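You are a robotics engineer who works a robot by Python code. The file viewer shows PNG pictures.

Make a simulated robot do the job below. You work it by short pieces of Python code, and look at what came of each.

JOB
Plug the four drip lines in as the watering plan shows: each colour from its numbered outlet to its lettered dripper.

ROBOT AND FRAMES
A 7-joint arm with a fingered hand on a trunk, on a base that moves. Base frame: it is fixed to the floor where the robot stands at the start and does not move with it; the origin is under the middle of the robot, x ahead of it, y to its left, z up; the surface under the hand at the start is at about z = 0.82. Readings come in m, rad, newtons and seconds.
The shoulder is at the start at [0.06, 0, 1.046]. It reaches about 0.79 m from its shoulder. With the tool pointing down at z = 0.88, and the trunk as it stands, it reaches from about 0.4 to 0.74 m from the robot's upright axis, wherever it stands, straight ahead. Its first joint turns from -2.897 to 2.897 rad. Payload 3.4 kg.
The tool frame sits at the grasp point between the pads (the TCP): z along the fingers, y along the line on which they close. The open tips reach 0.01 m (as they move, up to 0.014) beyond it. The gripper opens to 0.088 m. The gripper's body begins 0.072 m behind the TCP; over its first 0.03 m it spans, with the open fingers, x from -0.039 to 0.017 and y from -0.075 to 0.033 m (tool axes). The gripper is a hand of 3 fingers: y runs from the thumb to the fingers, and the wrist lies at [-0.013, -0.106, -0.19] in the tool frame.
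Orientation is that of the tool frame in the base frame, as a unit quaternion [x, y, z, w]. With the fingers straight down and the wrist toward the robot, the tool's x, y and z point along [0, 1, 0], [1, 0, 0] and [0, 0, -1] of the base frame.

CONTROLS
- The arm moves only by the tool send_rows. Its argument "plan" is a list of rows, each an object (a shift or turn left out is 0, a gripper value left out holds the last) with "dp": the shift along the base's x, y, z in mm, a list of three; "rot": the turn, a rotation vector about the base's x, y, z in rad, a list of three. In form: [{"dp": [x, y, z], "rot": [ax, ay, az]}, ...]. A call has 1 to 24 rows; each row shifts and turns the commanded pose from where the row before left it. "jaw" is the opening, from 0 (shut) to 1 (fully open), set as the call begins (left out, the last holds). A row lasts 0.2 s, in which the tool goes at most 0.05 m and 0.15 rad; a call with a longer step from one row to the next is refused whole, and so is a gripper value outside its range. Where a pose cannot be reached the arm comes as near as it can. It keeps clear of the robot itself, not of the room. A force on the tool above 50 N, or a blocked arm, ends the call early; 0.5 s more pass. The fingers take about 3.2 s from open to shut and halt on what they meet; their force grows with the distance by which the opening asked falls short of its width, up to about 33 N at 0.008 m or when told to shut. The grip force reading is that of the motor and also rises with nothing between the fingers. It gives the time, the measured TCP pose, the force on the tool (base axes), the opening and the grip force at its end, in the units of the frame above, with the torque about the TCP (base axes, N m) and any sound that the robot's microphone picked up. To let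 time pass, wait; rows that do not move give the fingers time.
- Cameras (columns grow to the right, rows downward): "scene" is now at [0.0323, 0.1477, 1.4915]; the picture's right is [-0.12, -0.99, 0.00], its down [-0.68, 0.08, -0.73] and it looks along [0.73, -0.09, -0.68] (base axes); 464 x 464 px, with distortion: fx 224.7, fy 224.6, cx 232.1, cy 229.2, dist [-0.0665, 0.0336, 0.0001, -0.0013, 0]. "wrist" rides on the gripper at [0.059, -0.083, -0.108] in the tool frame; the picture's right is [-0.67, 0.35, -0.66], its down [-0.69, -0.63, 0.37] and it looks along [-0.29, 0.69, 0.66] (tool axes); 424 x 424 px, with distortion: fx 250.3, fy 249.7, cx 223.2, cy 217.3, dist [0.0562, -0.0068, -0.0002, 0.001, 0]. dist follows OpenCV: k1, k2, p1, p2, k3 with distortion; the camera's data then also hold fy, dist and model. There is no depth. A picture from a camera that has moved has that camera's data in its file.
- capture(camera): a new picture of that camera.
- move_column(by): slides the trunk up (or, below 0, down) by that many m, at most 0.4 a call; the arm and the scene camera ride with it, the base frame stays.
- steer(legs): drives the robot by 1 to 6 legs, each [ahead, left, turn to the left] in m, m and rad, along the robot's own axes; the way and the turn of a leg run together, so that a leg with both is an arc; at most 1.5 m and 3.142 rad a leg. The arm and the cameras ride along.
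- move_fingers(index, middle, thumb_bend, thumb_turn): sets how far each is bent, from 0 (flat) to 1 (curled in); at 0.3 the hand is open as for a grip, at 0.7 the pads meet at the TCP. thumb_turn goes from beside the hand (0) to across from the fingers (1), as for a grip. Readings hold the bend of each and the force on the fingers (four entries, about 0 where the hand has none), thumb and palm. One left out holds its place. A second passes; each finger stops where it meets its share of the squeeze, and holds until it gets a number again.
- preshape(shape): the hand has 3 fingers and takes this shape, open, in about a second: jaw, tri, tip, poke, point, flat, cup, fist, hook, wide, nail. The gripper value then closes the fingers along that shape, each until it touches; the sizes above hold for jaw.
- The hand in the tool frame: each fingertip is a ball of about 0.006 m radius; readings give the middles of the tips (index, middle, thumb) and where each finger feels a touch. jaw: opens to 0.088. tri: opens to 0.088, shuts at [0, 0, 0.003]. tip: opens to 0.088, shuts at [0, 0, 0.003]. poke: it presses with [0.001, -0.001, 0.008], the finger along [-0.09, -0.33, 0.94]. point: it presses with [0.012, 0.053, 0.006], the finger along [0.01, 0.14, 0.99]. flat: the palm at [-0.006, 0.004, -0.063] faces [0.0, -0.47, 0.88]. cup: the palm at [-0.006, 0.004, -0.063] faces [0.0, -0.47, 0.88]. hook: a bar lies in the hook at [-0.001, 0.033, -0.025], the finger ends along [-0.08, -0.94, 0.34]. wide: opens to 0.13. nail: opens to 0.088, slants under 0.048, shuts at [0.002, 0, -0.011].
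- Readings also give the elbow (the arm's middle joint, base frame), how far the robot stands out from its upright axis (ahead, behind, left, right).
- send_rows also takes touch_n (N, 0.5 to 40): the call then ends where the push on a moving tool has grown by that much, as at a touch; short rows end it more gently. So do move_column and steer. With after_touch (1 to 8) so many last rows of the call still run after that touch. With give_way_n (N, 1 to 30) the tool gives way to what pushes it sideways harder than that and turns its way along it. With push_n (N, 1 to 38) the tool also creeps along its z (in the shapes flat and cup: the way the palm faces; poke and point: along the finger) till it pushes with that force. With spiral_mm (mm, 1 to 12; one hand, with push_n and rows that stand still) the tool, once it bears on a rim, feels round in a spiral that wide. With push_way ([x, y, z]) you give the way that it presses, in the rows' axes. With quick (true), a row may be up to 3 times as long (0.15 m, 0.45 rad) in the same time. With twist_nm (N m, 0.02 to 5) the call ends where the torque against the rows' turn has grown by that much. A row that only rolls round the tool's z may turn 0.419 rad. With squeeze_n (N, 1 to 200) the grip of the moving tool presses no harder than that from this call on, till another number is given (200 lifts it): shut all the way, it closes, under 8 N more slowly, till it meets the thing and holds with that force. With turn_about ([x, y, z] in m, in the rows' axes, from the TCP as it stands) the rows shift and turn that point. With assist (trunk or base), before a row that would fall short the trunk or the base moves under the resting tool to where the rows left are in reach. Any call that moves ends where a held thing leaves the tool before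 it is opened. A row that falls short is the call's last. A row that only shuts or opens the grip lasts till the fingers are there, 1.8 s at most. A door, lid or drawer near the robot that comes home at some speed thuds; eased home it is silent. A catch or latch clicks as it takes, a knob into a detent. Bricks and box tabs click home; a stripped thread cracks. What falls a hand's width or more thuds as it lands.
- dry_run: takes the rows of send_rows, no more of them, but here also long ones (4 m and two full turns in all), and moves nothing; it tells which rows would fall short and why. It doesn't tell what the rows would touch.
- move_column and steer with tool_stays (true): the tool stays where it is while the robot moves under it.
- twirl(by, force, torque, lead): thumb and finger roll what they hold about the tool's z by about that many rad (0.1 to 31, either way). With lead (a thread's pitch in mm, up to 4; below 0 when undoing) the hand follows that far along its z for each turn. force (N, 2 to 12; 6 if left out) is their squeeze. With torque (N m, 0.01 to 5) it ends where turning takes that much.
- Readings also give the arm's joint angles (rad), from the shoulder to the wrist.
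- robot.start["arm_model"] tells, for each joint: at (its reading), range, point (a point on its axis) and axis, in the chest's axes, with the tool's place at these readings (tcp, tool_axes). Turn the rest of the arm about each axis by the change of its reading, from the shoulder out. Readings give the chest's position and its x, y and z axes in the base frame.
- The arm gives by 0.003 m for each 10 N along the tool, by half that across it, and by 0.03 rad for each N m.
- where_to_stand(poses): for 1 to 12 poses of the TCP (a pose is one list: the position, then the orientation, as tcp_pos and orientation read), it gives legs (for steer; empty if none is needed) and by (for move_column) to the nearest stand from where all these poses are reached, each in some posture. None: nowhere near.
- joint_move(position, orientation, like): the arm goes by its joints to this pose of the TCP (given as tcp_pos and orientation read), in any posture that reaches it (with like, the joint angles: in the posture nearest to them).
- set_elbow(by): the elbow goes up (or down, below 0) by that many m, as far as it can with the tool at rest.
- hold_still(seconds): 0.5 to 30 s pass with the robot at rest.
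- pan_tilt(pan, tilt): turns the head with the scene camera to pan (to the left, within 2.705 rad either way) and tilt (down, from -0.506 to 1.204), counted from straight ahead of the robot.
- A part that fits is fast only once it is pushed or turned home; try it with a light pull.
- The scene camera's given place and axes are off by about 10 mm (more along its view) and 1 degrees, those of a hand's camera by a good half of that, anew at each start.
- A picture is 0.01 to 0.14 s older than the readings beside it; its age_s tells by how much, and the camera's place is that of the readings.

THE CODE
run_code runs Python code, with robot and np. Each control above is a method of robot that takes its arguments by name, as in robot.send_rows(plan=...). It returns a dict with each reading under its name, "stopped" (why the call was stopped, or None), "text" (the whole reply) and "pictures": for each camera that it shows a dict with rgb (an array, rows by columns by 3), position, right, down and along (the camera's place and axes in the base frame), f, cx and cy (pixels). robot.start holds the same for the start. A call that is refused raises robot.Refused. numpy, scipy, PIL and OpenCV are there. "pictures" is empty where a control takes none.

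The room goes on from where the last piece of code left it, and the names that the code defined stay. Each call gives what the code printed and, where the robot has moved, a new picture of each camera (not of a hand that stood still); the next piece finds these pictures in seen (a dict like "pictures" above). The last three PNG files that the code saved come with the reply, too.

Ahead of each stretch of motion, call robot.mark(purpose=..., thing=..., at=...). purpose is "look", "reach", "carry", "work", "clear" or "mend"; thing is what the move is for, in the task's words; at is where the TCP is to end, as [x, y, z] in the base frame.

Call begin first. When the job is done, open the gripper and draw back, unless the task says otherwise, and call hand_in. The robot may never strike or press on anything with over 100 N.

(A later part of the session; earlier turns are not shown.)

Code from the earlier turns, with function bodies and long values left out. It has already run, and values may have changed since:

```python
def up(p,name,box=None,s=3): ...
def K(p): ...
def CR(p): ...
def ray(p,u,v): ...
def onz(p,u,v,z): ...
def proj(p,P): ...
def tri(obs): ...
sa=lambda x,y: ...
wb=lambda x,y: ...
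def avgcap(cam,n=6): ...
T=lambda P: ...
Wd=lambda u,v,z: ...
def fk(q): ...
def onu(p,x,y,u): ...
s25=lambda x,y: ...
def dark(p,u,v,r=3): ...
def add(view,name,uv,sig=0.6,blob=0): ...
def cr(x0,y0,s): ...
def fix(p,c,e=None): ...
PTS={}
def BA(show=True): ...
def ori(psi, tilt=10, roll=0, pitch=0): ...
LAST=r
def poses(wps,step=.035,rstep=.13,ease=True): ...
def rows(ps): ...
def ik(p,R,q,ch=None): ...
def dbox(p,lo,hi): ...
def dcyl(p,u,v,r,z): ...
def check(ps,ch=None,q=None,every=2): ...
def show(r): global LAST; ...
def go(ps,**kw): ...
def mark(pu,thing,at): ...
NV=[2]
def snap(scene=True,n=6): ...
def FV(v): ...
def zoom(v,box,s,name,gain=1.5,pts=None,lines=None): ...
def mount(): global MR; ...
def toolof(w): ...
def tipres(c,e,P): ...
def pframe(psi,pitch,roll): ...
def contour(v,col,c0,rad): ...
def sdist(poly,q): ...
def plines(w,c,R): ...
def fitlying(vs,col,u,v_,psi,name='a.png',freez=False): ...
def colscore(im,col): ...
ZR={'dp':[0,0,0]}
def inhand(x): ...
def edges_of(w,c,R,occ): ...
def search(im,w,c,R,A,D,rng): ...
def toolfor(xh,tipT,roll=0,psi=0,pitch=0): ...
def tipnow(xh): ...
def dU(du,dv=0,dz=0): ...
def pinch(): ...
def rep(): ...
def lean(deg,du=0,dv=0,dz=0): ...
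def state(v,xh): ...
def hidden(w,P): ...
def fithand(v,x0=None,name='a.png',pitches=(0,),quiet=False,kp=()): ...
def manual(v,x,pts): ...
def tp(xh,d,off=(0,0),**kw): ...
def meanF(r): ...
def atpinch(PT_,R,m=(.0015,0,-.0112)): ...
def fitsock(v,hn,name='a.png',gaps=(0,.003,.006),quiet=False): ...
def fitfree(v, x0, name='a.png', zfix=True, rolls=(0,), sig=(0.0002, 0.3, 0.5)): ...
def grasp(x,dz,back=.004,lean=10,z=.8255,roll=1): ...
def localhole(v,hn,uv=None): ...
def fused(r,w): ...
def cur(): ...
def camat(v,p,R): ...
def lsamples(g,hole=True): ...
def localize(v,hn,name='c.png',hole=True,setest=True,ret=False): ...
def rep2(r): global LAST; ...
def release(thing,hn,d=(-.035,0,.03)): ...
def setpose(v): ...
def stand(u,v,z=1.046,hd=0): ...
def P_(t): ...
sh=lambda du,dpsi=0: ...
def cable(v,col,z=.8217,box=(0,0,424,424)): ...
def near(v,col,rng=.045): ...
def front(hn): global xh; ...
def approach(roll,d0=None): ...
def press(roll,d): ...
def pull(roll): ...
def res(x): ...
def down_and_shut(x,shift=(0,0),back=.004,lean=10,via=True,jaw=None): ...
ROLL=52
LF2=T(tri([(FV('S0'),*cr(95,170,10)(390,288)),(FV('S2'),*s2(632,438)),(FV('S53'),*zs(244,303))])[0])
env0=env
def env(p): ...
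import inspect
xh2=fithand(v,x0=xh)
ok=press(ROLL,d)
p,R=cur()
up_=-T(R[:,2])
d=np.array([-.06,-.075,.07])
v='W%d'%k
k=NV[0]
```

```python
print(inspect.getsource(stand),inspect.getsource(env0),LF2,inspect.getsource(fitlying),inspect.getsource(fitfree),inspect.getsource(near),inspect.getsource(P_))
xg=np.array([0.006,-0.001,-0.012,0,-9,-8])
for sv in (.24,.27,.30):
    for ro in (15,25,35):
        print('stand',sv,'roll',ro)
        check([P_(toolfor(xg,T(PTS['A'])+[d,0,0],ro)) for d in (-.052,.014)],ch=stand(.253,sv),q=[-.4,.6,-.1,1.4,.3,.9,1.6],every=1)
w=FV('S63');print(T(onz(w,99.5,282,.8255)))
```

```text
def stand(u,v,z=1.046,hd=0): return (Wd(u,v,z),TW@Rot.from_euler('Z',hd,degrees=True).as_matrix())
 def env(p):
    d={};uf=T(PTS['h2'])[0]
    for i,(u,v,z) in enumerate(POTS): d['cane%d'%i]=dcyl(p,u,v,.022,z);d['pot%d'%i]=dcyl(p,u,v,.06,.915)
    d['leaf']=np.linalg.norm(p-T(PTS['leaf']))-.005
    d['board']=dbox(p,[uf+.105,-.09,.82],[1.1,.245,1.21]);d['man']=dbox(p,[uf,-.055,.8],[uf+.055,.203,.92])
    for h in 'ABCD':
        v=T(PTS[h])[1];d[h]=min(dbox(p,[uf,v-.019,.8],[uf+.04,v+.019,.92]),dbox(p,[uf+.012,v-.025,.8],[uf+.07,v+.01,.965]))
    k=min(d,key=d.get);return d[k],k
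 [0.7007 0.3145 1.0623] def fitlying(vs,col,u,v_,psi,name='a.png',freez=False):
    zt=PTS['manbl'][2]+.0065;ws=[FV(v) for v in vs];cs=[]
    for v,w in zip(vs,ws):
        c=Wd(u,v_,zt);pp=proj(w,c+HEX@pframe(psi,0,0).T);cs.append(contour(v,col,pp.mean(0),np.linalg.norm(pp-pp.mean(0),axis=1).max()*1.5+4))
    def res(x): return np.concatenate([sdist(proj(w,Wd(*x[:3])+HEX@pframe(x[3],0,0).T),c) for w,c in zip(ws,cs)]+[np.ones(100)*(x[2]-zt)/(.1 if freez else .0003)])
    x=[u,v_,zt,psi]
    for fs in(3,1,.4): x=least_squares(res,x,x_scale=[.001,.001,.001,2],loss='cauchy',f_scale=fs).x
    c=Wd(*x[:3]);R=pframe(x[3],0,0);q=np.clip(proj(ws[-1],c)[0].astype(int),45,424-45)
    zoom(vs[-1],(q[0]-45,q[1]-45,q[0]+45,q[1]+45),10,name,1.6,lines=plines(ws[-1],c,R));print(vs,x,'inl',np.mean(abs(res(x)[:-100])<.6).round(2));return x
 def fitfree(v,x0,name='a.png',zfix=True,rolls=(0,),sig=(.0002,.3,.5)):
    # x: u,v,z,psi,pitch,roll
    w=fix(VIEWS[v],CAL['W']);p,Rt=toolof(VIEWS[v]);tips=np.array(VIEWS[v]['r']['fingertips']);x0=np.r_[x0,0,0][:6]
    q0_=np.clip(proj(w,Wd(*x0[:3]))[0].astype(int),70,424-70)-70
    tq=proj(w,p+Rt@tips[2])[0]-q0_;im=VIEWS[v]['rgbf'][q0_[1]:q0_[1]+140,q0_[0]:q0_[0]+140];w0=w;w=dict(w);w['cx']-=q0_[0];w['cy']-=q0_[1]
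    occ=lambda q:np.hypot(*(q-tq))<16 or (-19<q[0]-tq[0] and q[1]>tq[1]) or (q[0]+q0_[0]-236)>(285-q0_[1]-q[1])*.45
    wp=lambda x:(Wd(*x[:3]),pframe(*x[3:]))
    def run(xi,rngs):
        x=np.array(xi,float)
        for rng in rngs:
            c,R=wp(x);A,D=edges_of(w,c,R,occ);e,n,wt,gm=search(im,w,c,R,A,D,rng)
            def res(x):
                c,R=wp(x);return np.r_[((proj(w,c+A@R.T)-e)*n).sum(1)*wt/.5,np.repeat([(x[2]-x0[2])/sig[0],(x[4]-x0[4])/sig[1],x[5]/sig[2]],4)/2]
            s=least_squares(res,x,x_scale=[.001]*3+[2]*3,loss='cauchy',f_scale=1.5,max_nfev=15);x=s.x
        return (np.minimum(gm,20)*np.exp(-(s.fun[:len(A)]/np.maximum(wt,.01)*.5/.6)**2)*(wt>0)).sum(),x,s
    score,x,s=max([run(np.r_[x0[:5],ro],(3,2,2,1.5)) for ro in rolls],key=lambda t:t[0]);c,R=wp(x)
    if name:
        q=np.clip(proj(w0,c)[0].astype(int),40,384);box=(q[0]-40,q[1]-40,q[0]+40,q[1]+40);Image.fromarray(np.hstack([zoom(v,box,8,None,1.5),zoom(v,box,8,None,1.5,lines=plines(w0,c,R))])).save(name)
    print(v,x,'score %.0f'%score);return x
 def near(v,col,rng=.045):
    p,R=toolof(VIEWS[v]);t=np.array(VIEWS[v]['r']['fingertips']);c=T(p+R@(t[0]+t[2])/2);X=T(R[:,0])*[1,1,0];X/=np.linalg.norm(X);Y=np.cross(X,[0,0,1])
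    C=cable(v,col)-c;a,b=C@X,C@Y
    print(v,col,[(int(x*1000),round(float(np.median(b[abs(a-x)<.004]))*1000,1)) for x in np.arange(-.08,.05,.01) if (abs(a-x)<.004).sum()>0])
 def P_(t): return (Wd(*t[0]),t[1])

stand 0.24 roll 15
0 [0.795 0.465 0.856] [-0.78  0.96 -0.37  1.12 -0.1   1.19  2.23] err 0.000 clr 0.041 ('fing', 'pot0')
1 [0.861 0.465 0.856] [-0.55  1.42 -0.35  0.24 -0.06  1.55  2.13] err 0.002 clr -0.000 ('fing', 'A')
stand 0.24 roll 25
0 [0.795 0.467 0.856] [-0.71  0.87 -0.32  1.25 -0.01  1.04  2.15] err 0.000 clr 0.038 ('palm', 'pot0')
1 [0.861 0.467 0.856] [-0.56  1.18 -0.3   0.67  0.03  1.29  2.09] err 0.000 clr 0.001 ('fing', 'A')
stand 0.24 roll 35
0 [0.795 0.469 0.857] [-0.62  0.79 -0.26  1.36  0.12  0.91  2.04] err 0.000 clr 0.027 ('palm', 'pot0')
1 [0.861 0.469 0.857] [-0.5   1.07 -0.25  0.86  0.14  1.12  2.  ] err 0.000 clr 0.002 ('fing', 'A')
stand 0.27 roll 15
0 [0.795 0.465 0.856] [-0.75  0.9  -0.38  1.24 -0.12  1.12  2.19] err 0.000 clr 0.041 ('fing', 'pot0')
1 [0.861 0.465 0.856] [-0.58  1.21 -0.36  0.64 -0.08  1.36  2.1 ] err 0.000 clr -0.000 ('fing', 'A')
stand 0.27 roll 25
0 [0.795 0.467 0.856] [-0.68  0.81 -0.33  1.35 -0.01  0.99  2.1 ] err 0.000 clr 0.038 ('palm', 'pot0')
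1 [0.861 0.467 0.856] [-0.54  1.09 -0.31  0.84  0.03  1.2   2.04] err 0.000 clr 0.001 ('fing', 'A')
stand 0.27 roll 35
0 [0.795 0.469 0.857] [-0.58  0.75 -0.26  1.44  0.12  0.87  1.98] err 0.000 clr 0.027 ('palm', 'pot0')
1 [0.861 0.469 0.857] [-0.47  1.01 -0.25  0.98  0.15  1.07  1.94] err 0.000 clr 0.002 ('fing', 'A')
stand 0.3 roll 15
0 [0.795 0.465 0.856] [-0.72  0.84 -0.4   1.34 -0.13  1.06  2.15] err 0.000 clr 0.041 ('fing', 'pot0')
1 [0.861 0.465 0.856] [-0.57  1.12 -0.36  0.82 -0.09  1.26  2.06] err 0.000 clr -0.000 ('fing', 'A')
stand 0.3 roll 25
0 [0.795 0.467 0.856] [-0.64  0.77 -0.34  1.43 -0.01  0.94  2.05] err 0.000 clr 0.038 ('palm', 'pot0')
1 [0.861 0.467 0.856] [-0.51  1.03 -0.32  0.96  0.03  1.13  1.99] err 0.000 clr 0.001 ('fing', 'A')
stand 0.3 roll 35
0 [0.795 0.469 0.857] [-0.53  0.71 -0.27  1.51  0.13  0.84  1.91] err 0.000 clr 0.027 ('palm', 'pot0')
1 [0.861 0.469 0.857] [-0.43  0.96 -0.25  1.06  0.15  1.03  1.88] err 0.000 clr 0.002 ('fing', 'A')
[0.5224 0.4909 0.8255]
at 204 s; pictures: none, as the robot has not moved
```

```python
xl=np.array([.5235,.493,.8255,92.])
t=grasp(xl,.035,back=.012)
ps=poses([((.70,.205,.945),ori(15,5,35)),((.575,.27,.93),ori(55,10,12)),t],step=.04)
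q=check(ps,every=1);print(robot.dry_run(plan=rows(ps))['text'])
```

```text
0 [0.784 0.24  0.933] [-0.43  0.53 -0.19  1.55  0.35  0.92  1.76] err 0.000 clr 0.069 ('fing', 'pot0')
1 [0.755 0.222 0.939] [-0.46  0.44 -0.21  1.65  0.25  0.94  1.71] err 0.000 clr 0.078 ('thumb', 'pot0')
2 [0.729 0.21  0.943] [-0.5   0.36 -0.23  1.74  0.15  0.96  1.69] err 0.000 clr 0.086 ('thumb', 'pot0')
3 [0.704 0.205 0.945] [-0.55  0.29 -0.23  1.81  0.04  0.97  1.69] err 0.000 clr 0.076 ('cam', 'cane0')
4 [0.68  0.207 0.945] [-0.61  0.21 -0.23  1.92 -0.06  0.92  1.69] err 0.000 clr 0.059 ('cam', 'leaf2')
5 [0.656 0.213 0.943] [-0.67  0.13 -0.21  2.03 -0.16  0.87  1.73] err 0.000 clr 0.043 ('cam', 'leaf2')
6 [0.633 0.223 0.941] [-0.74  0.06 -0.18  2.12 -0.28  0.83  1.79] err 0.000 clr 0.043 ('cam', 'leaf2')
7 [0.612 0.236 0.938] [-0.8   0.02 -0.13  2.19 -0.39  0.81  1.86] err 0.000 clr 0.061 ('cam', 'leaf2')
8 [0.593 0.25  0.935] [-0.85 -0.01 -0.08  2.24 -0.5   0.79  1.93] err 0.000 clr 0.088 ('cam', 'leaf2')
9 [0.578 0.266 0.931] [-0.9  -0.   -0.03  2.27 -0.6   0.79  2.  ] err 0.000 clr 0.092 ('fing', 'pot0')
10 [0.565 0.288 0.925] [-0.95  0.02  0.02  2.28 -0.68  0.76  2.04] err 0.000 clr 0.089 ('fing', 'pot0')
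11 [0.552 0.319 0.913] [-1.    0.09  0.06  2.25 -0.78  0.73  2.1 ] err 0.000 clr 0.086 ('fing', 'pot0')
12 [0.542 0.354 0.9  ] [-1.05  0.19  0.09  2.19 -0.88  0.7   2.16] err 0.000 clr 0.090 ('fing', 'pot0')
13 [0.534 0.39  0.886] [-1.09  0.3   0.11  2.11 -0.97  0.69  2.2 ] err 0.000 clr 0.101 ('fing', 'pot0')
14 [0.529 0.426 0.871] [-1.14  0.42  0.12  2.   -1.04  0.69  2.22] err 0.000 clr 0.120 ('fing', 'pot0')
15 [0.525 0.463 0.857] [-1.17  0.53  0.13  1.88 -1.1   0.69  2.21] err 0.000 clr 0.142 ('fing', 'pot0')
16 [0.524 0.481 0.849] [-1.19  0.6   0.13  1.81 -1.12  0.69  2.19] err 0.000 clr 0.154 ('fing', 'pot0')
every row is in reach
fingertips at the last pose, as now bent (base frame): [[0.475, 0.546, 0.86], [0.457, 0.528, 0.888], [0.439, 0.539, 0.861]]
at 204 s; pictures: scene, wrist
```

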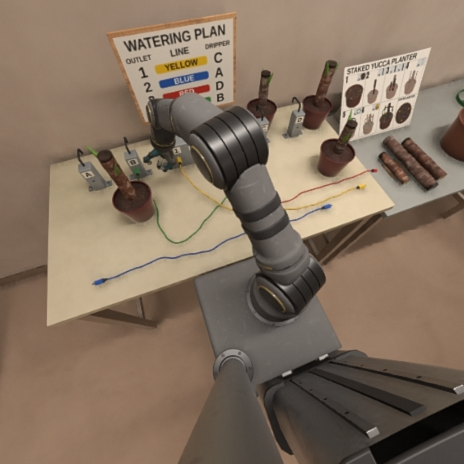

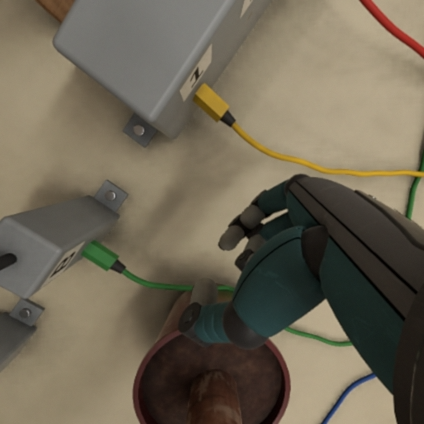

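```python
mark('reach','blue line, left plug',grasp(xl,0)[0])
ps=poses([((.70,.195,.945),ori(12,5,38)),((.575,.26,.93),ori(55,10,14)),t],step=.04)
r=go(ps,jaw=.25)
k=snap(False);v='W%d'%k;setpose(v)
x=fitlying([v],'blue',xl[0],xl[1],xl[3],'b.png');x=fitfree(v,x,'a.png')
```

```text
t 208.0 stop None | T [0.5214 0.4795 0.8504] x [-0.0274  0.9856  0.1667] z [-0.0216  0.1661 -0.9859] F [-0.3 -0.6  0. ] w 0.0226 g 0.0 [0.1, 0.1, 0.0, 0.0, 0.1, 0.0]
  q [-1.129, 0.586, 0.202, 1.829, -1.157, 0.728, 2.215] chest [0.2522 0.0413 1.0462] elbow [0.3813 0.1982 1.2455] tips [[0.0018, 0.0172, -0.0096], [-0.0067, -0.0021, -0.0396], [0.0012, -0.0181, -0.0109]]
  > joints allow a turn about the tool's z of: [1.92, -0.698]
view 64
['W64'] [ 0.5263  0.4932  0.8261 90.8794] inl 0.94
W64 [ 0.5264  0.4934  0.826  91.1717 -0.045  -0.0911] score 1217
at 208 s; pictures: scene, wrist, b.png, a.png
```

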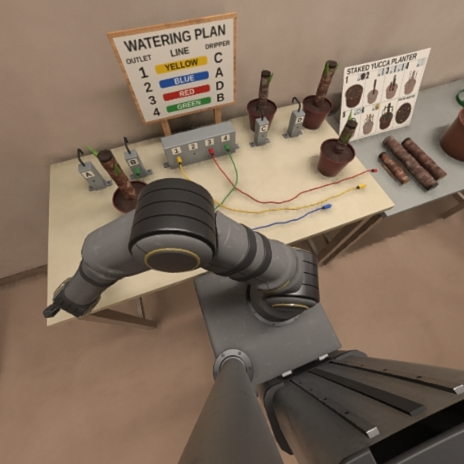

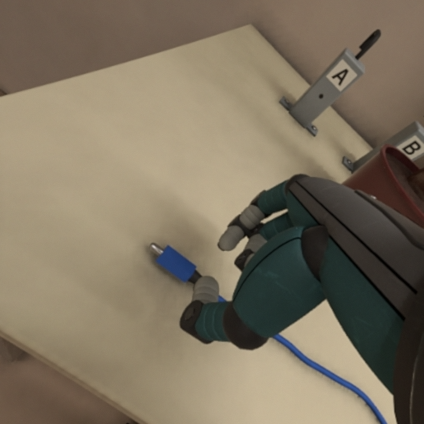

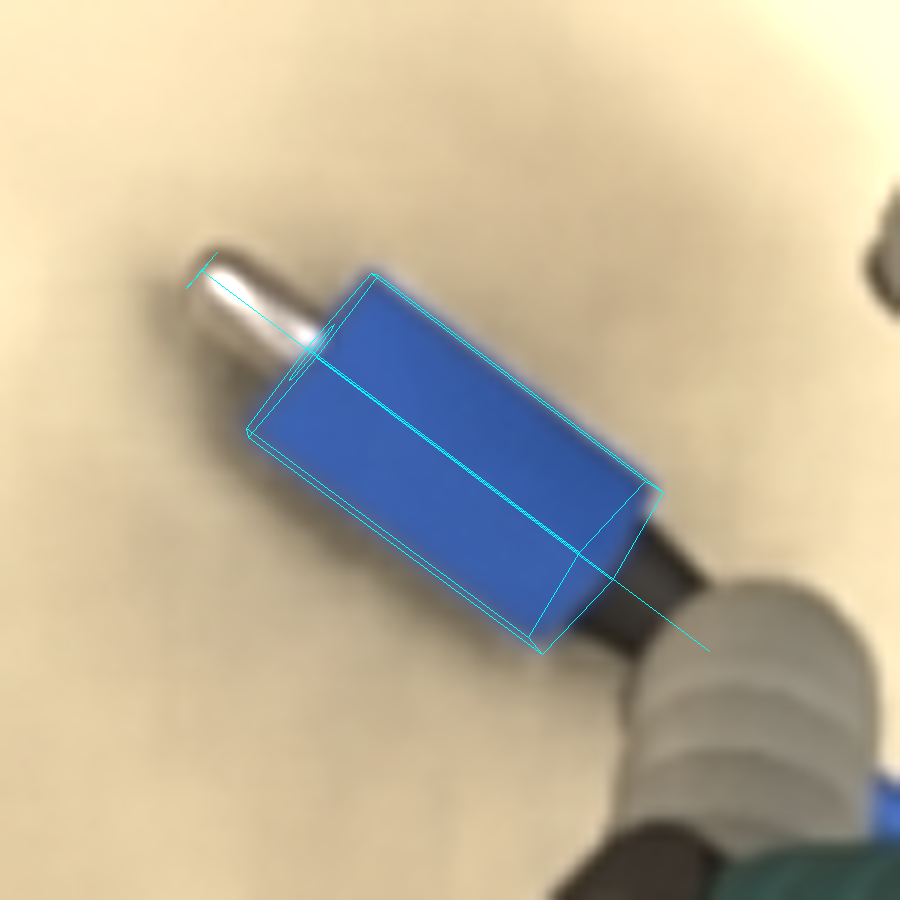

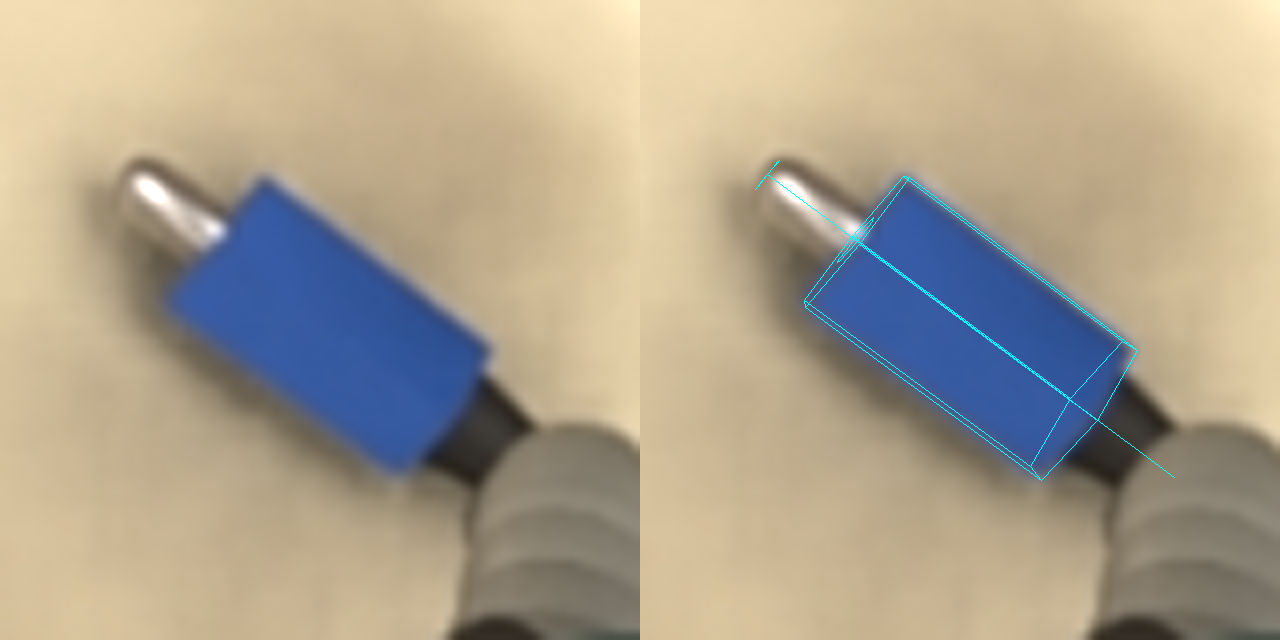

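```python
k=down_and_shut(x[:4]);v='W%d'%k;xh=fithand(v,pitches=(-10,))
```

```text
t 209.4 stop None | T [0.5244 0.4915 0.8154] x [-0.0157  0.9842  0.1766] z [-0.0243  0.1762 -0.984 ] F [ 0.7  0.1 -0.6] w 0.0226 g 0.1 [0.1, 0.0, 0.0, 0.0, 0.0, 0.1]
  q [-1.159, 0.71, 0.166, 1.756, -1.215, 0.693, 2.295] chest [0.2523 0.0414 1.0462] elbow [0.3874 0.22   1.2219] tips [[0.0018, 0.0172, -0.0096], [-0.0067, -0.0021, -0.0396], [0.0012, -0.0181, -0.0109]]
  > joints allow a turn about the tool's z of: [1.92, -0.524]
t 210.2 stop None | T [0.5245 0.4913 0.8151] x [-0.0185  0.9836  0.1794] z [-0.0244  0.1789 -0.9836] F [-0.3  1.   3.8] w 0.0225 g 0.1 [1.7, 0.0, 0.0, 0.0, 1.3, 0.0]
  q [-1.161, 0.712, 0.164, 1.758, -1.218, 0.691, 2.299] chest [0.2522 0.0412 1.0463] elbow [0.387  0.2225 1.2208] tips [[0.0022, 0.0176, -0.0111], [-0.0067, -0.0021, -0.0396], [0.0012, -0.0181, -0.0109]]
  > mean force: [-0.33, 0.23, 1.2]
  > touch: [[-0.001, 0.015, -0.0049], -, [-0.0019, -0.0127, -0.0044]]
  > joints allow a turn about the tool's z of: [1.92, -5.76]
pinch z 0.8260053135767884 True
t 211.9 stop None | T [0.526  0.4913 0.8133] x [-0.0185  0.9841  0.1766] z [-0.0246  0.1762 -0.9841] F [0.3 0.4 1.6] w 0.0121 g 5.0 [3.8, 0.0, 0.0, 0.0, 4.2, 0.0]
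  q [-1.161, 0.716, 0.164, 1.754, -1.216, 0.693, 2.299] chest [0.2522 0.0413 1.0462] elbow [0.387  0.2225 1.2208] tips [[0.0032, 0.0099, -0.0109], [-0.0071, -0.0033, -0.0463], [0.0016, -0.0127, -0.0128]]
  > mean force: [0.11, -0.28, 2.02]
  > touch: [[0.0019, 0.0068, -0.011], -, [0.0007, -0.0078, -0.0099]]
  > joints allow a turn about the tool's z of: [1.92, -5.76]
[0.5258 0.4906 0.825 ]
view 65
W65 inhand [  0.0053  -0.001   -0.0123   0.1065 -11.5801  -8.6155] sd [0.0002 0.0002 0.0003 0.6316 0.849  0.8693] score 997 mid [ 0.0024 -0.0012 -0.0118] yaw0 4.0
at 212 s; pictures: scene, wrist, a.png
```

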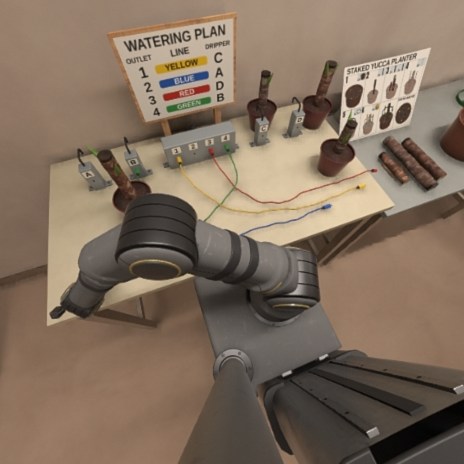

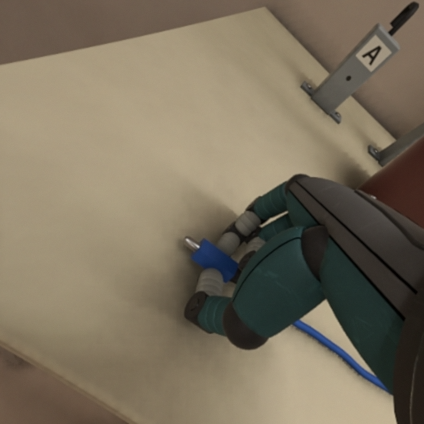

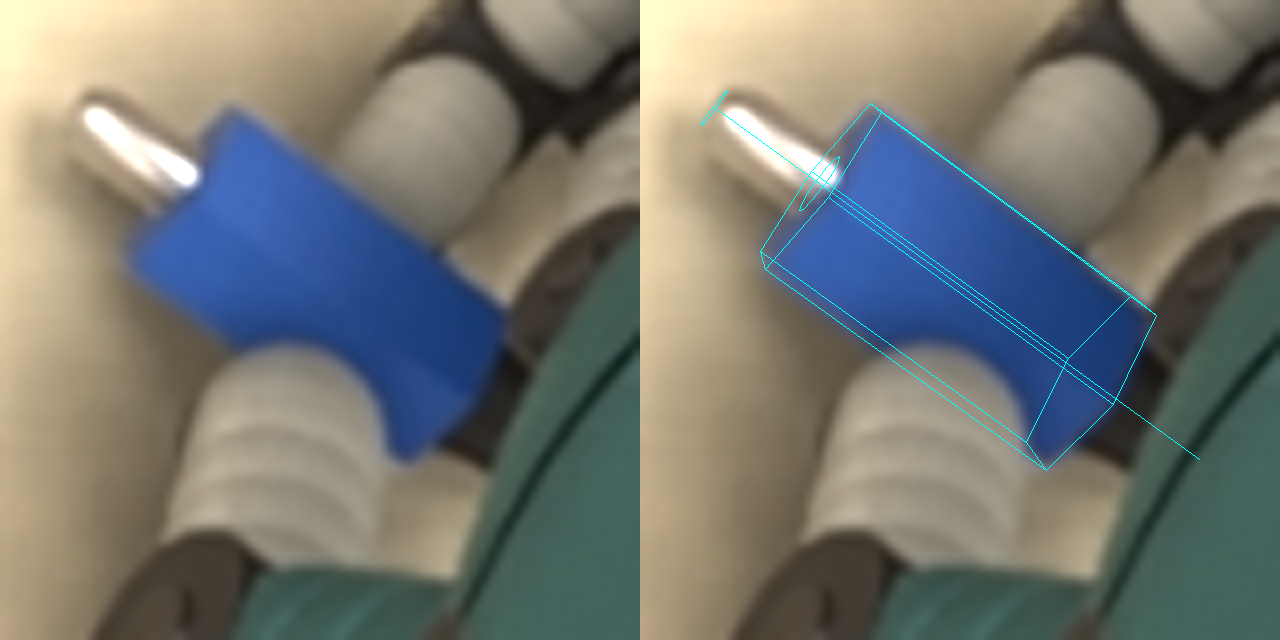

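```python
h=T(PTS['A']);ROLL=25
p,R=cur()
mid=((.665,.515,.875),ori(50,10,15))
ps=poses([((.535,.50,.85),ori(88,10,2)),mid],step=.03)
q=check(ps)
for sv in (.1,.17,.23,.29): q=check([P_(mid)],ch=stand(.253,sv),q=q)
q=check([P_(((.73,.495,.868),ori(25,10,20))),P_(toolfor(xh,h+[-.052,0,0],ROLL))],ch=stand(.253,.29),q=q,every=1)
print(LAST['text'])
```

```text
0 [0.529 0.494 0.827] [-1.14  0.7   0.18  1.73 -1.17  0.72  2.25] err 0.000 clr 0.158 ('fing', 'pot0')
2 [0.549 0.505 0.86 ] [-1.08  0.71  0.23  1.56 -0.97  0.87  2.14] err 0.000 clr 0.147 ('fing', 'pot0')
4 [0.592 0.512 0.871] [-1.01  0.82  0.25  1.31 -0.81  1.02  2.1 ] err 0.000 clr 0.121 ('fing', 'pot0')
6 [0.65  0.515 0.875] [-0.94  1.02  0.25  0.93 -0.69  1.2   2.05] err 0.000 clr 0.092 ('fing', 'pot0')
7 [0.665 0.515 0.875] [-0.93  1.08  0.25  0.81 -0.66  1.26  2.03] err 0.000 clr 0.086 ('fing', 'pot0')
0 [0.665 0.515 0.875] [-0.83  0.83  0.24  1.26 -0.67  1.07  2.09] err 0.000 clr 0.086 ('fing', 'pot0')
0 [0.665 0.515 0.875] [-0.72  0.62  0.22  1.61 -0.68  0.9   2.1 ] err 0.000 clr 0.086 ('fing', 'pot0')
0 [0.665 0.515 0.875] [-0.62  0.47  0.2   1.84 -0.69  0.78  2.06] err 0.000 clr 0.086 ('fing', 'pot0')
0 [0.665 0.515 0.875] [-0.52  0.35  0.17  2.03 -0.7   0.67  1.99] err 0.000 clr 0.086 ('fing', 'pot0')
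0 [0.73  0.495 0.868] [-0.45  0.54  0.12  1.74 -0.52  0.83  2.12] err 0.000 clr 0.052 ('fing', 'pot0')
1 [0.796 0.467 0.856] [-0.39  0.74  0.05  1.44 -0.37  0.94  2.32] err 0.000 clr 0.038 ('palm', 'pot0')
time_s: 211.9
tcp_pos: [0.4603, 0.5534, 0.8133]
orientation: [0.651, 0.754, 0.05, -0.074]
contact_force: [0.3, 0.4, 1.6]
mean force: [0.11, -0.28, 2.02]
wrist_torque: [0.02, -0.02, 0.03]
gripper_width: 0.0121
grasp_force: 5.0
shape: nail
bend: [0.74, 0.98, 0.5, 1.0]
finger forces: [3.8, 0.0, 0.0, 0.0, 4.2, 0.0]
fingertips: [[0.0032, 0.0099, -0.0109], [-0.0071, -0.0033, -0.0463], [0.0016, -0.0127, -0.0128]]
touch: [[0.0019, 0.0068, -0.011], -, [0.0007, -0.0078, -0.0099]]
joint angles: [-1.161, 0.716, 0.164, 1.754, -1.216, 0.693, 2.299]
elbow: [0.3561, 0.2693, 1.2208]
joints allow a turn about the tool's z of: [1.92, -5.76]
trunk travel left (down, up): [-0.519, 0.071]
robot x, y, heading: [0.2429, 0.0724, 0.131]
stands out: [0.32, 0.272, 0.502, 0.27]
chest position: [0.245, 0.0726, 1.0462]
chest axes: [[0.9918, 0.1274, 0.0007], [-0.1274, 0.9918, -0.0012], [-0.0008, 0.0011, 1.0]]
head pan, tilt: [-0.351, 1.098]
at 212 s; pictures: none, as the robot has not moved
```

```python
ROLL=27
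mark('carry','blue line plug to dripper A',toolfor(xh,h+[-.052,0,0],ROLL)[0])
r=show(robot.send_rows(plan=[ZR,ZR]+[{'dp':[0,0,8]}]*2,jaw=0,squeeze_n=14))
assert not r['stopped'] and r['finger forces'][0]>3
r=go(poses([((.54,.50,.855),ori(86,10,3)),mid],step=.03))
assert not r['stopped'] and r['finger forces'][0]>3
k=snap();v='W%d'%k;setpose(v);xh=fithand(v,x0=xh);zoom('S%d'%k,(20,60,420,400),3,'b.png',1.2);
```

```text
t 213.2 stop None | T [0.5237 0.492  0.8292] x [-0.02    0.9835  0.1795] z [-0.0246  0.179  -0.9835] F [ 0.2 -0.3  0.1] w 0.0089 g 5.9 [4.8, 0.0, 0.0, 0.1, 4.9, 0.1]
  q [-1.15, 0.675, 0.182, 1.761, -1.182, 0.71, 2.253] chest [0.2523 0.0413 1.0462] elbow [0.3857 0.2146 1.2253] tips [[0.0029, 0.0093, -0.0112], [-0.007, -0.0022, -0.0492], [0.0016, -0.0127, -0.0128]]
  > touch: [[0.0023, 0.0059, -0.0116], -, [0.0016, -0.0085, -0.0102]]
  > joints allow a turn about the tool's z of: [1.92, -4.363]
t 215.4 stop None | T [0.6663 0.5148 0.8759] x [0.6673 0.7265 0.1644] z [-0.083   0.2919 -0.9528] F [-0.1 -0.6 -0.4] w 0.0081 g 6.4 [6.6, 0.1, 0.0, 0.0, 6.5, 0.0]
  q [-0.932, 1.079, 0.234, 0.801, -0.651, 1.262, 2.014] chest [0.2526 0.0415 1.0462] elbow [0.4509 0.2401 1.138 ] tips [[0.0029, 0.0093, -0.0112], [-0.007, -0.0022, -0.0492], [0.0023, -0.0114, -0.0107]]
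  > touch: [[0.0031, 0.007, -0.0121], -, [0.0013, -0.0077, -0.01]]
  > joints allow a turn about the tool's z of: [0.175, -1.745]
view 66
W66 inhand [  0.005   -0.0008  -0.0109   2.5055  -7.0334 -16.2869] sd [0.0002 0.0003 0.0003 0.5993 0.7096 0.9834] score 1113 mid [ 0.0026 -0.0009 -0.0109] yaw0 1.7
at 215 s; pictures: scene, wrist, a.png, b.png
```

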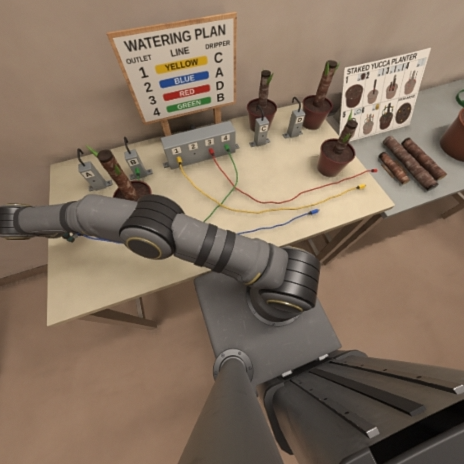

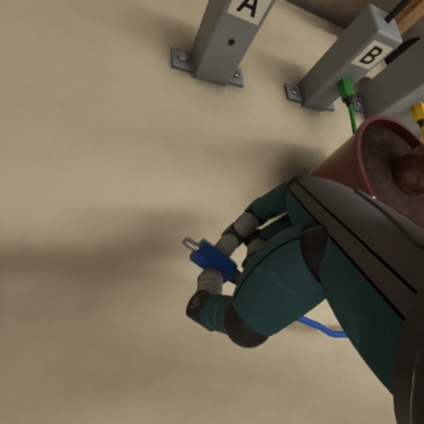

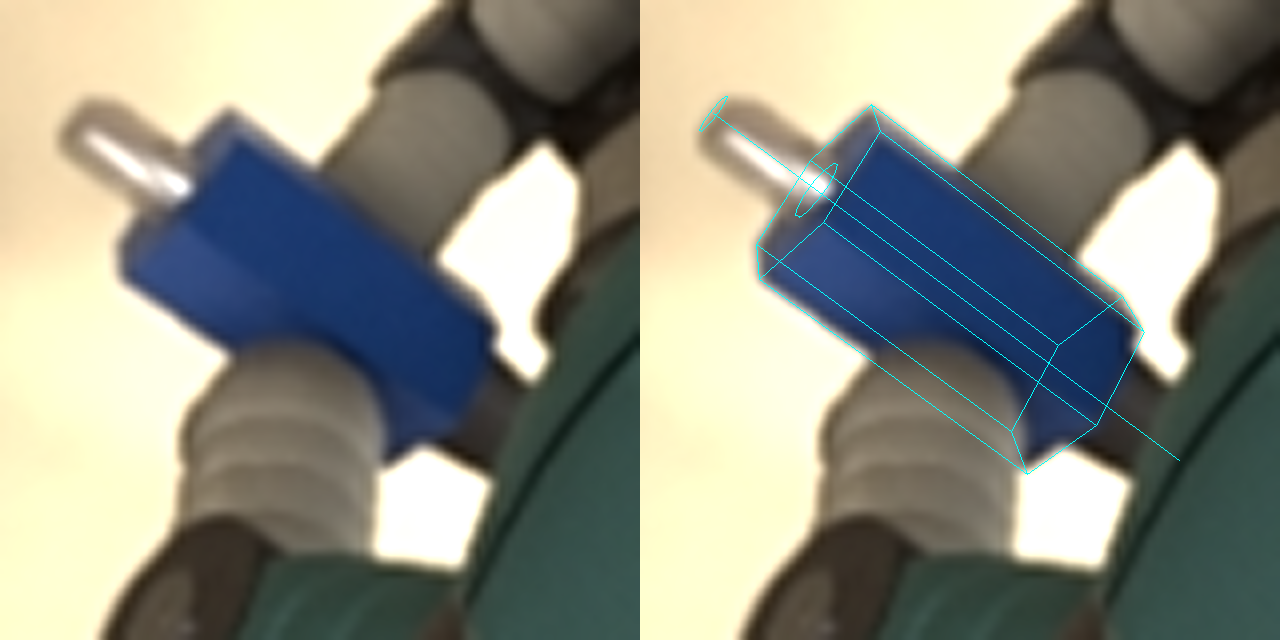

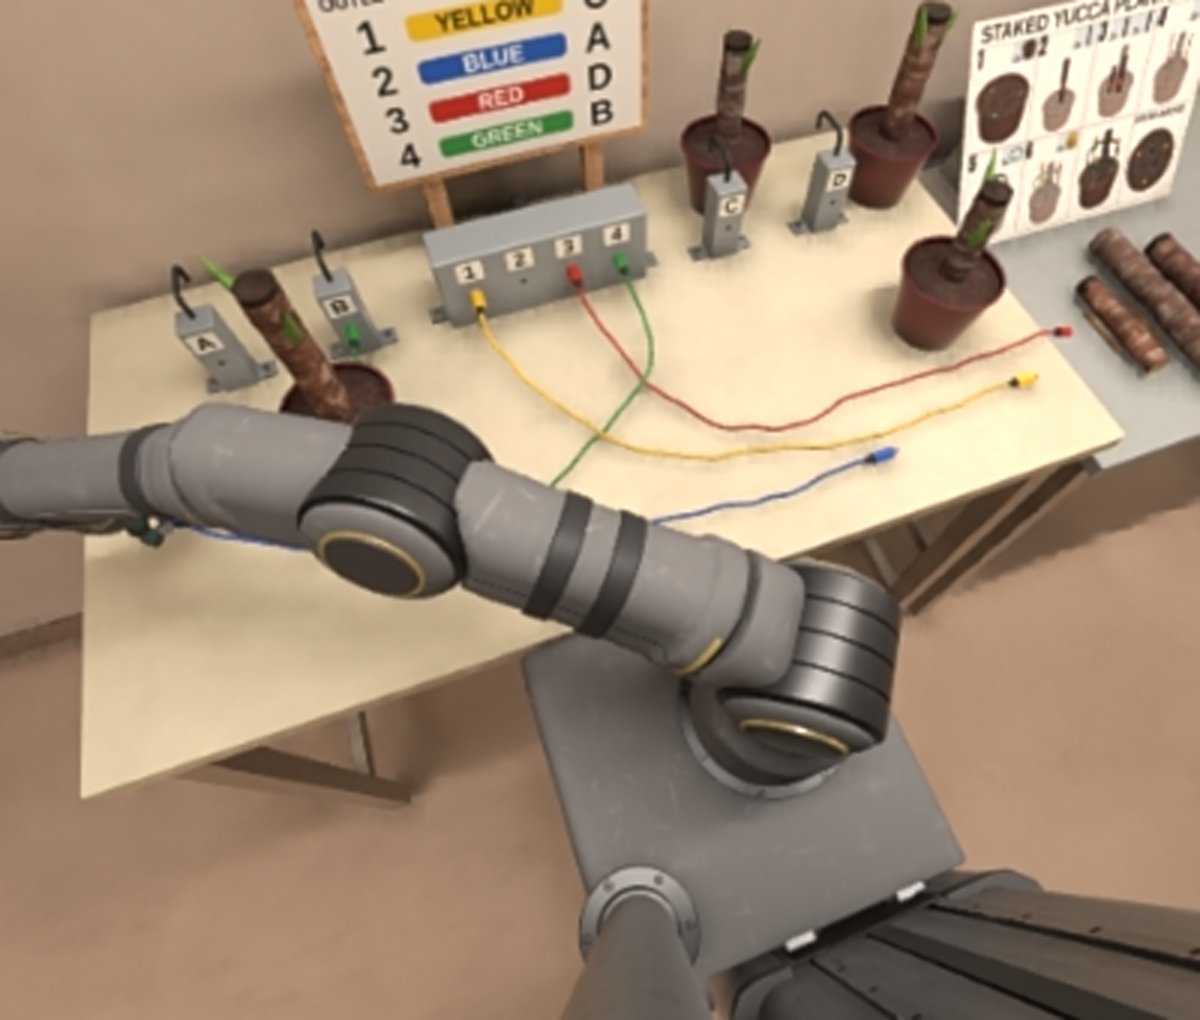

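```python
r=show(robot.steer(legs=[[0,.23,0]],tool_stays=True))
k=snap();v='W%d'%k
localize(v,'A','c.png',setest=False)
ps=poses([((.73,.495,.868),ori(25,10,21)),toolfor(xh,h+[-.056,0,0],ROLL)],step=.025);check(ps)
```

```text
t 220.4 stop None | T [0.6656 0.5168 0.8748] x [0.6653 0.7282 0.1648] z [-0.0835  0.2919 -0.9528] F [ 0.2  0.3 -1.1] w 0.0084 g 6.4 [5.6, 0.0, 0.1, 0.0, 5.4, 0.1]
  q [-0.565, 0.384, 0.166, 1.967, -0.689, 0.705, 2.002] chest [0.2517 0.2724 1.045 ] elbow [0.4141 0.3468 1.2726] tips [[0.0029, 0.0093, -0.0112], [-0.007, -0.0022, -0.0492], [0.0019, -0.0114, -0.0116]]
  > touch: [[0.0032, 0.0065, -0.0116], -, [0.002, -0.0077, -0.01]]
view 67
W67 A corr mm [ 0.   0.3 -0. ] rot [0.     0.     0.0002] rms px 0.08 sd [0.49 0.3  0.34]
0 [0.676 0.513 0.874] [-0.55  0.41  0.16  1.93 -0.66  0.72  2.01] err 0.000 clr 0.081 ('fing', 'pot0')
2 [0.708 0.503 0.871] [-0.5   0.5   0.13  1.79 -0.56  0.79  2.07] err 0.000 clr 0.062 ('fing', 'pot0')
4 [0.739 0.492 0.867] [-0.46  0.6   0.11  1.64 -0.46  0.88  2.13] err 0.000 clr 0.049 ('fing', 'pot0')
6 [0.769 0.478 0.862] [-0.41  0.7   0.1   1.47 -0.36  0.98  2.2 ] err 0.000 clr 0.040 ('fing', 'pot0')
8 [0.791 0.467 0.858] [-0.37  0.79  0.09  1.32 -0.29  1.06  2.25] err 0.000 clr 0.036 ('cam', 'A')
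at 221 s; pictures: scene, wrist, c.png
```

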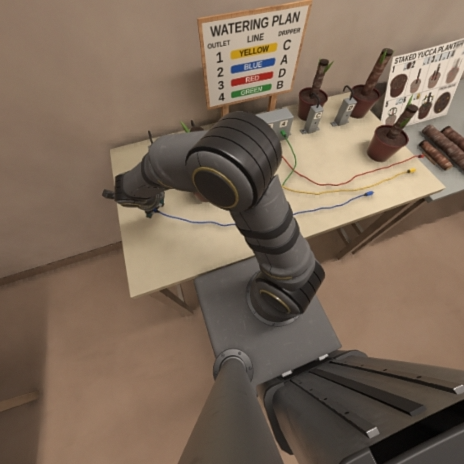

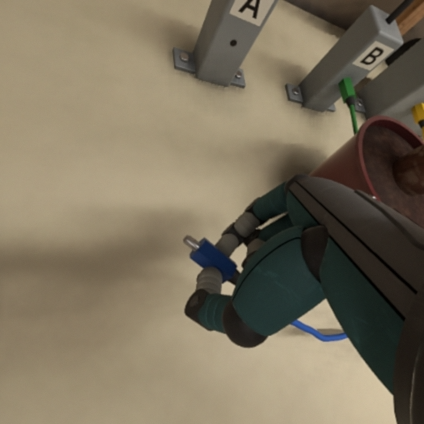

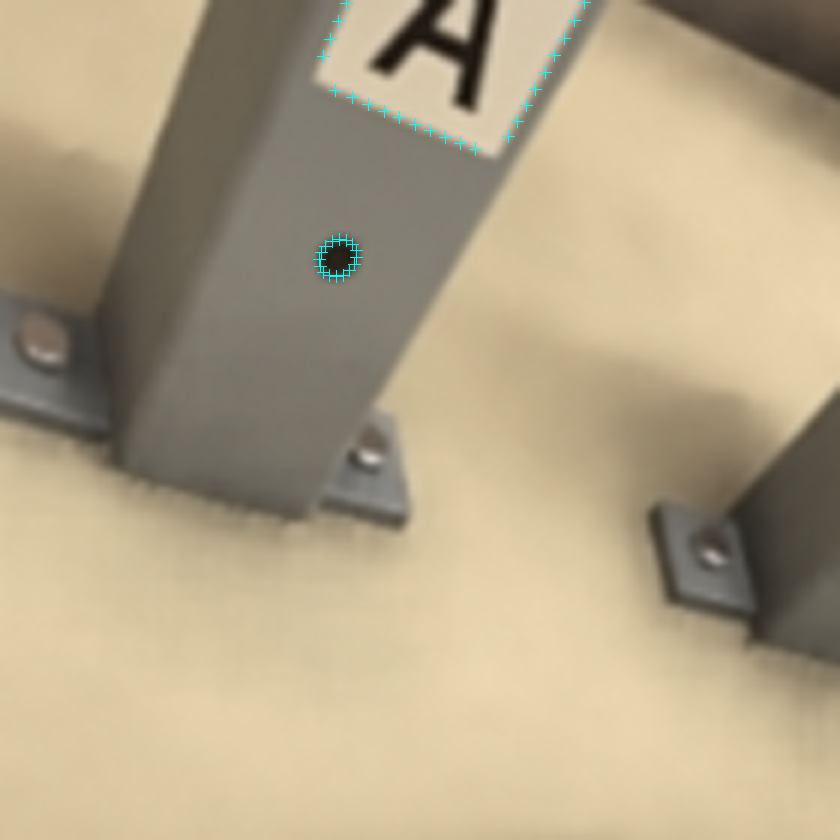

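```python
r=go(ps);v=front('A')
check([tp(xh,d,roll=ROLL) for d in (-.03,-.01,0,.012)],every=1)
```

```text
t 223.8 stop None | T [0.7897 0.4683 0.86  ] x [ 0.9916 -0.0933  0.0899] z [ 0.1224  0.4465 -0.8864] F [ 0.3  0.3 -0.2] w 0.0078 g 6.3 [6.0, 0.1, 0.0, 0.0, 5.4, 0.0]
  q [-0.386, 0.785, 0.07, 1.326, -0.281, 1.058, 2.255] chest [0.2527 0.2705 1.0472] elbow [0.5048 0.3534 1.2063] tips [[0.0013, 0.0087, -0.0101], [-0.007, -0.0022, -0.0492], [0.0017, -0.0122, -0.0105]]
  > touch: [[0.0032, 0.0056, -0.0107], -, [0.0022, -0.0077, -0.0096]]
  > joints allow a turn about the tool's z of: [1.222, -6.283]
view 68
W68 A corr mm [-0.2  0.6 -0.3] rot [-0.0002  0.0001  0.0003] rms px 0.11 sd [0.09 0.11 0.28]
W68 inhand [  0.0053  -0.0009  -0.0109   1.7729  -7.9711 -14.6274] sd [0.0002 0.0003 0.0004 0.5403 0.6915 0.9931] score 1066 mid [ 0.0015 -0.0016 -0.0103] yaw0 -1.1
  tip-hole [-0.0554  0.0013  0.0009] centre-hole [-0.0764  0.0014  0.0013] yaw,pitch [-0.2 -1.1]
0 [0.817 0.467 0.858] [-0.37  0.88  0.07  1.18 -0.29  1.09  2.22] err 0.000 clr 0.021 ('cam', 'A')
1 [0.837 0.467 0.858] [-0.36  0.96  0.07  1.03 -0.28  1.15  2.19] err 0.000 clr 0.016 ('cam', 'A')
2 [0.847 0.467 0.858] [-0.36  1.01  0.07  0.94 -0.28  1.18  2.17] err 0.000 clr 0.014 ('fing', 'A')
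3 [0.859 0.467 0.858] [-0.35  1.08  0.07  0.82 -0.28  1.24  2.15] err 0.000 clr 0.003 ('fing', 'A')
at 226 s; pictures: scene, wrist, c.png, a.png, b.png
```

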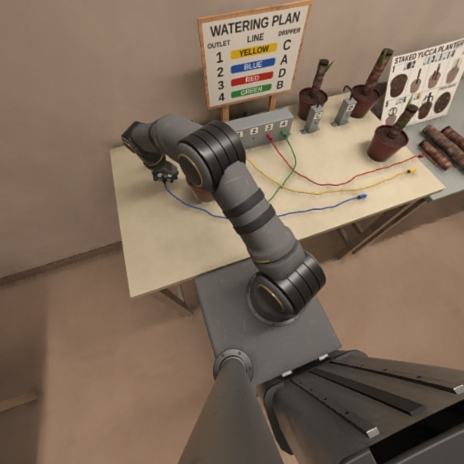

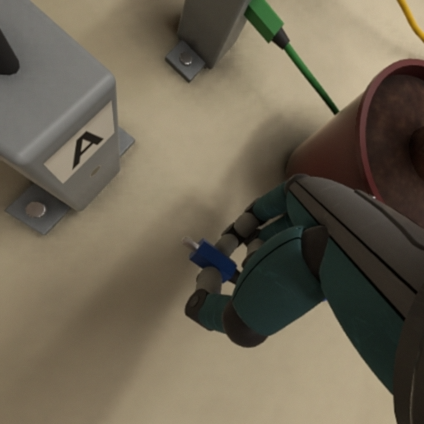

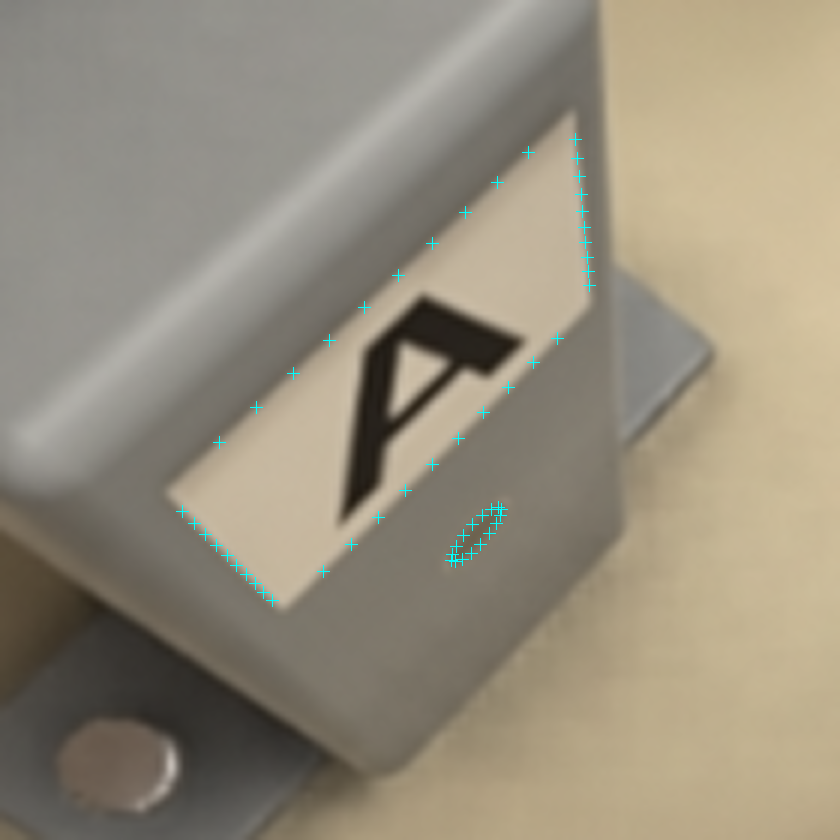

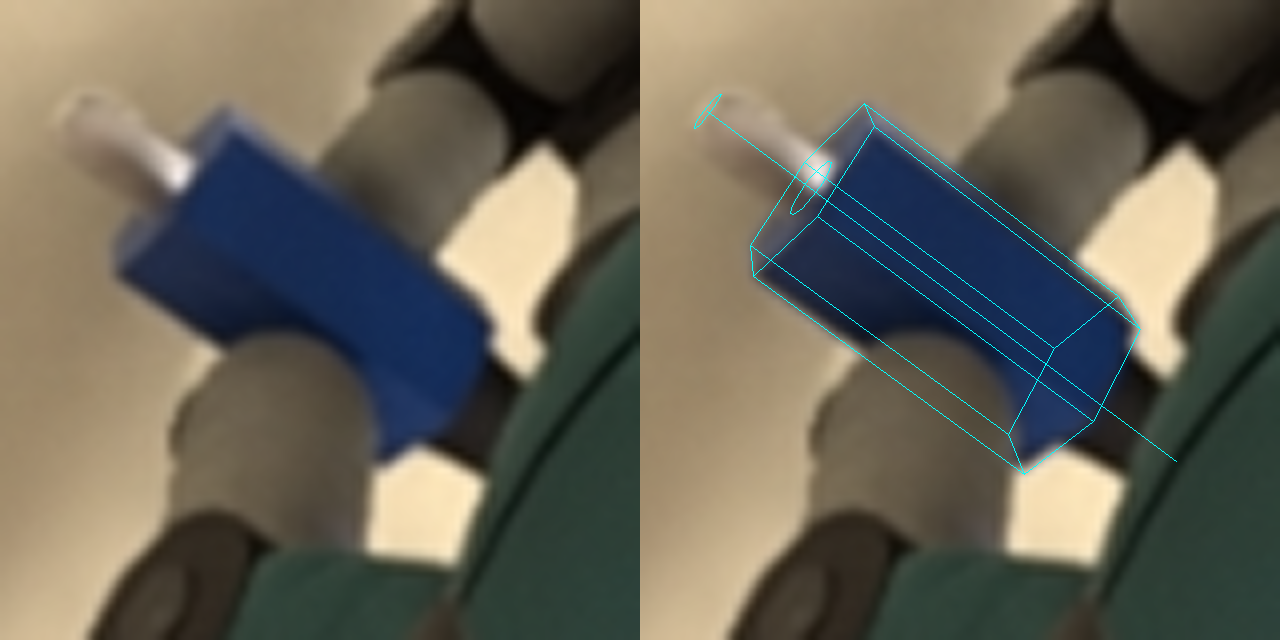

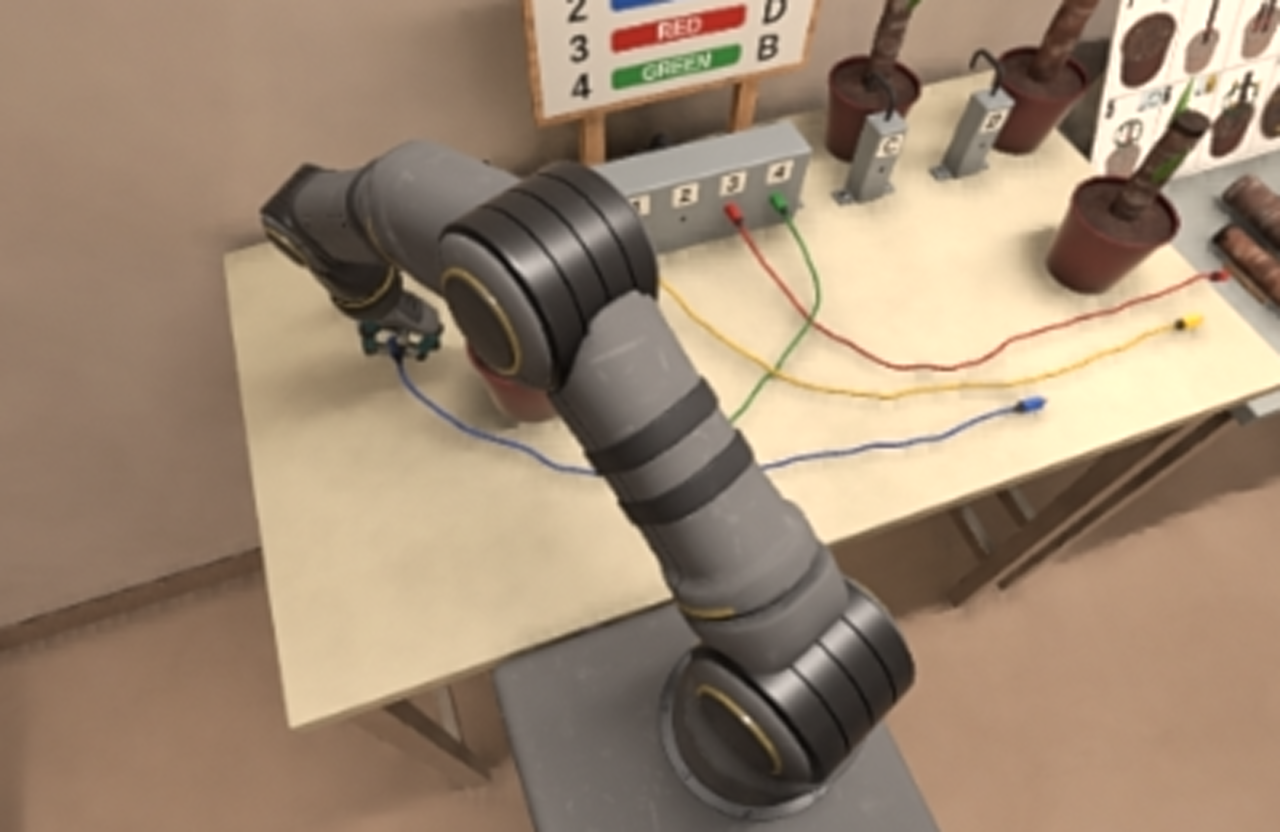

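```python
mark('work','blue line plug into dripper A',toolfor(xh,h+[.009,0,0],ROLL)[0])
d,F,M=approach(ROLL)
k=snap(False);v='W%d'%k;setpose(v);xh2=fithand(v,x0=xh);state(v,xh2)
w=FV(v);zoom(v,(10,40,330,360),3.5,'b.png',1.4,pts=proj(w,np.array([PTS['A'],Wd(*(h+[.018,-.032,-.0423])),Wd(*(h+[.018,.032,-.0423])),Wd(*(h+[.018,-.118,-.0423]))])))
```

```text
t 227.6 tip [-1.6  0.7 -0.5] pinch [-25.5   2.4  -0. ] F [-0.1 -0.4 -0.9] M [-0.06  -0.03   0.052] ff [5.5, 0.0, 0.0, 0.0, 5.4, 0.1] tips [0.0033, 0.0083, -0.0116] [0.0016, -0.0133, -0.0104] ['touch: [[0.0031, 0.0053, -0.0121], -, [0.0022, -0.0079, -0.0096]]']
view 69
W69 inhand [  0.0056  -0.0022  -0.0123   5.2257  -5.3101 -20.1263] sd [0.0005 0.0007 0.0008 1.6667 2.085  1.1506] score 599 mid [ 0.0024 -0.0023 -0.011 ] yaw0 4.5
  tip-hole [-0.0018  0.0018  0.0028] centre-hole [-0.0227  0.0012  0.0014] yaw,pitch [1.7 3.8]
at 229 s; pictures: scene, wrist, a.png, b.png
```

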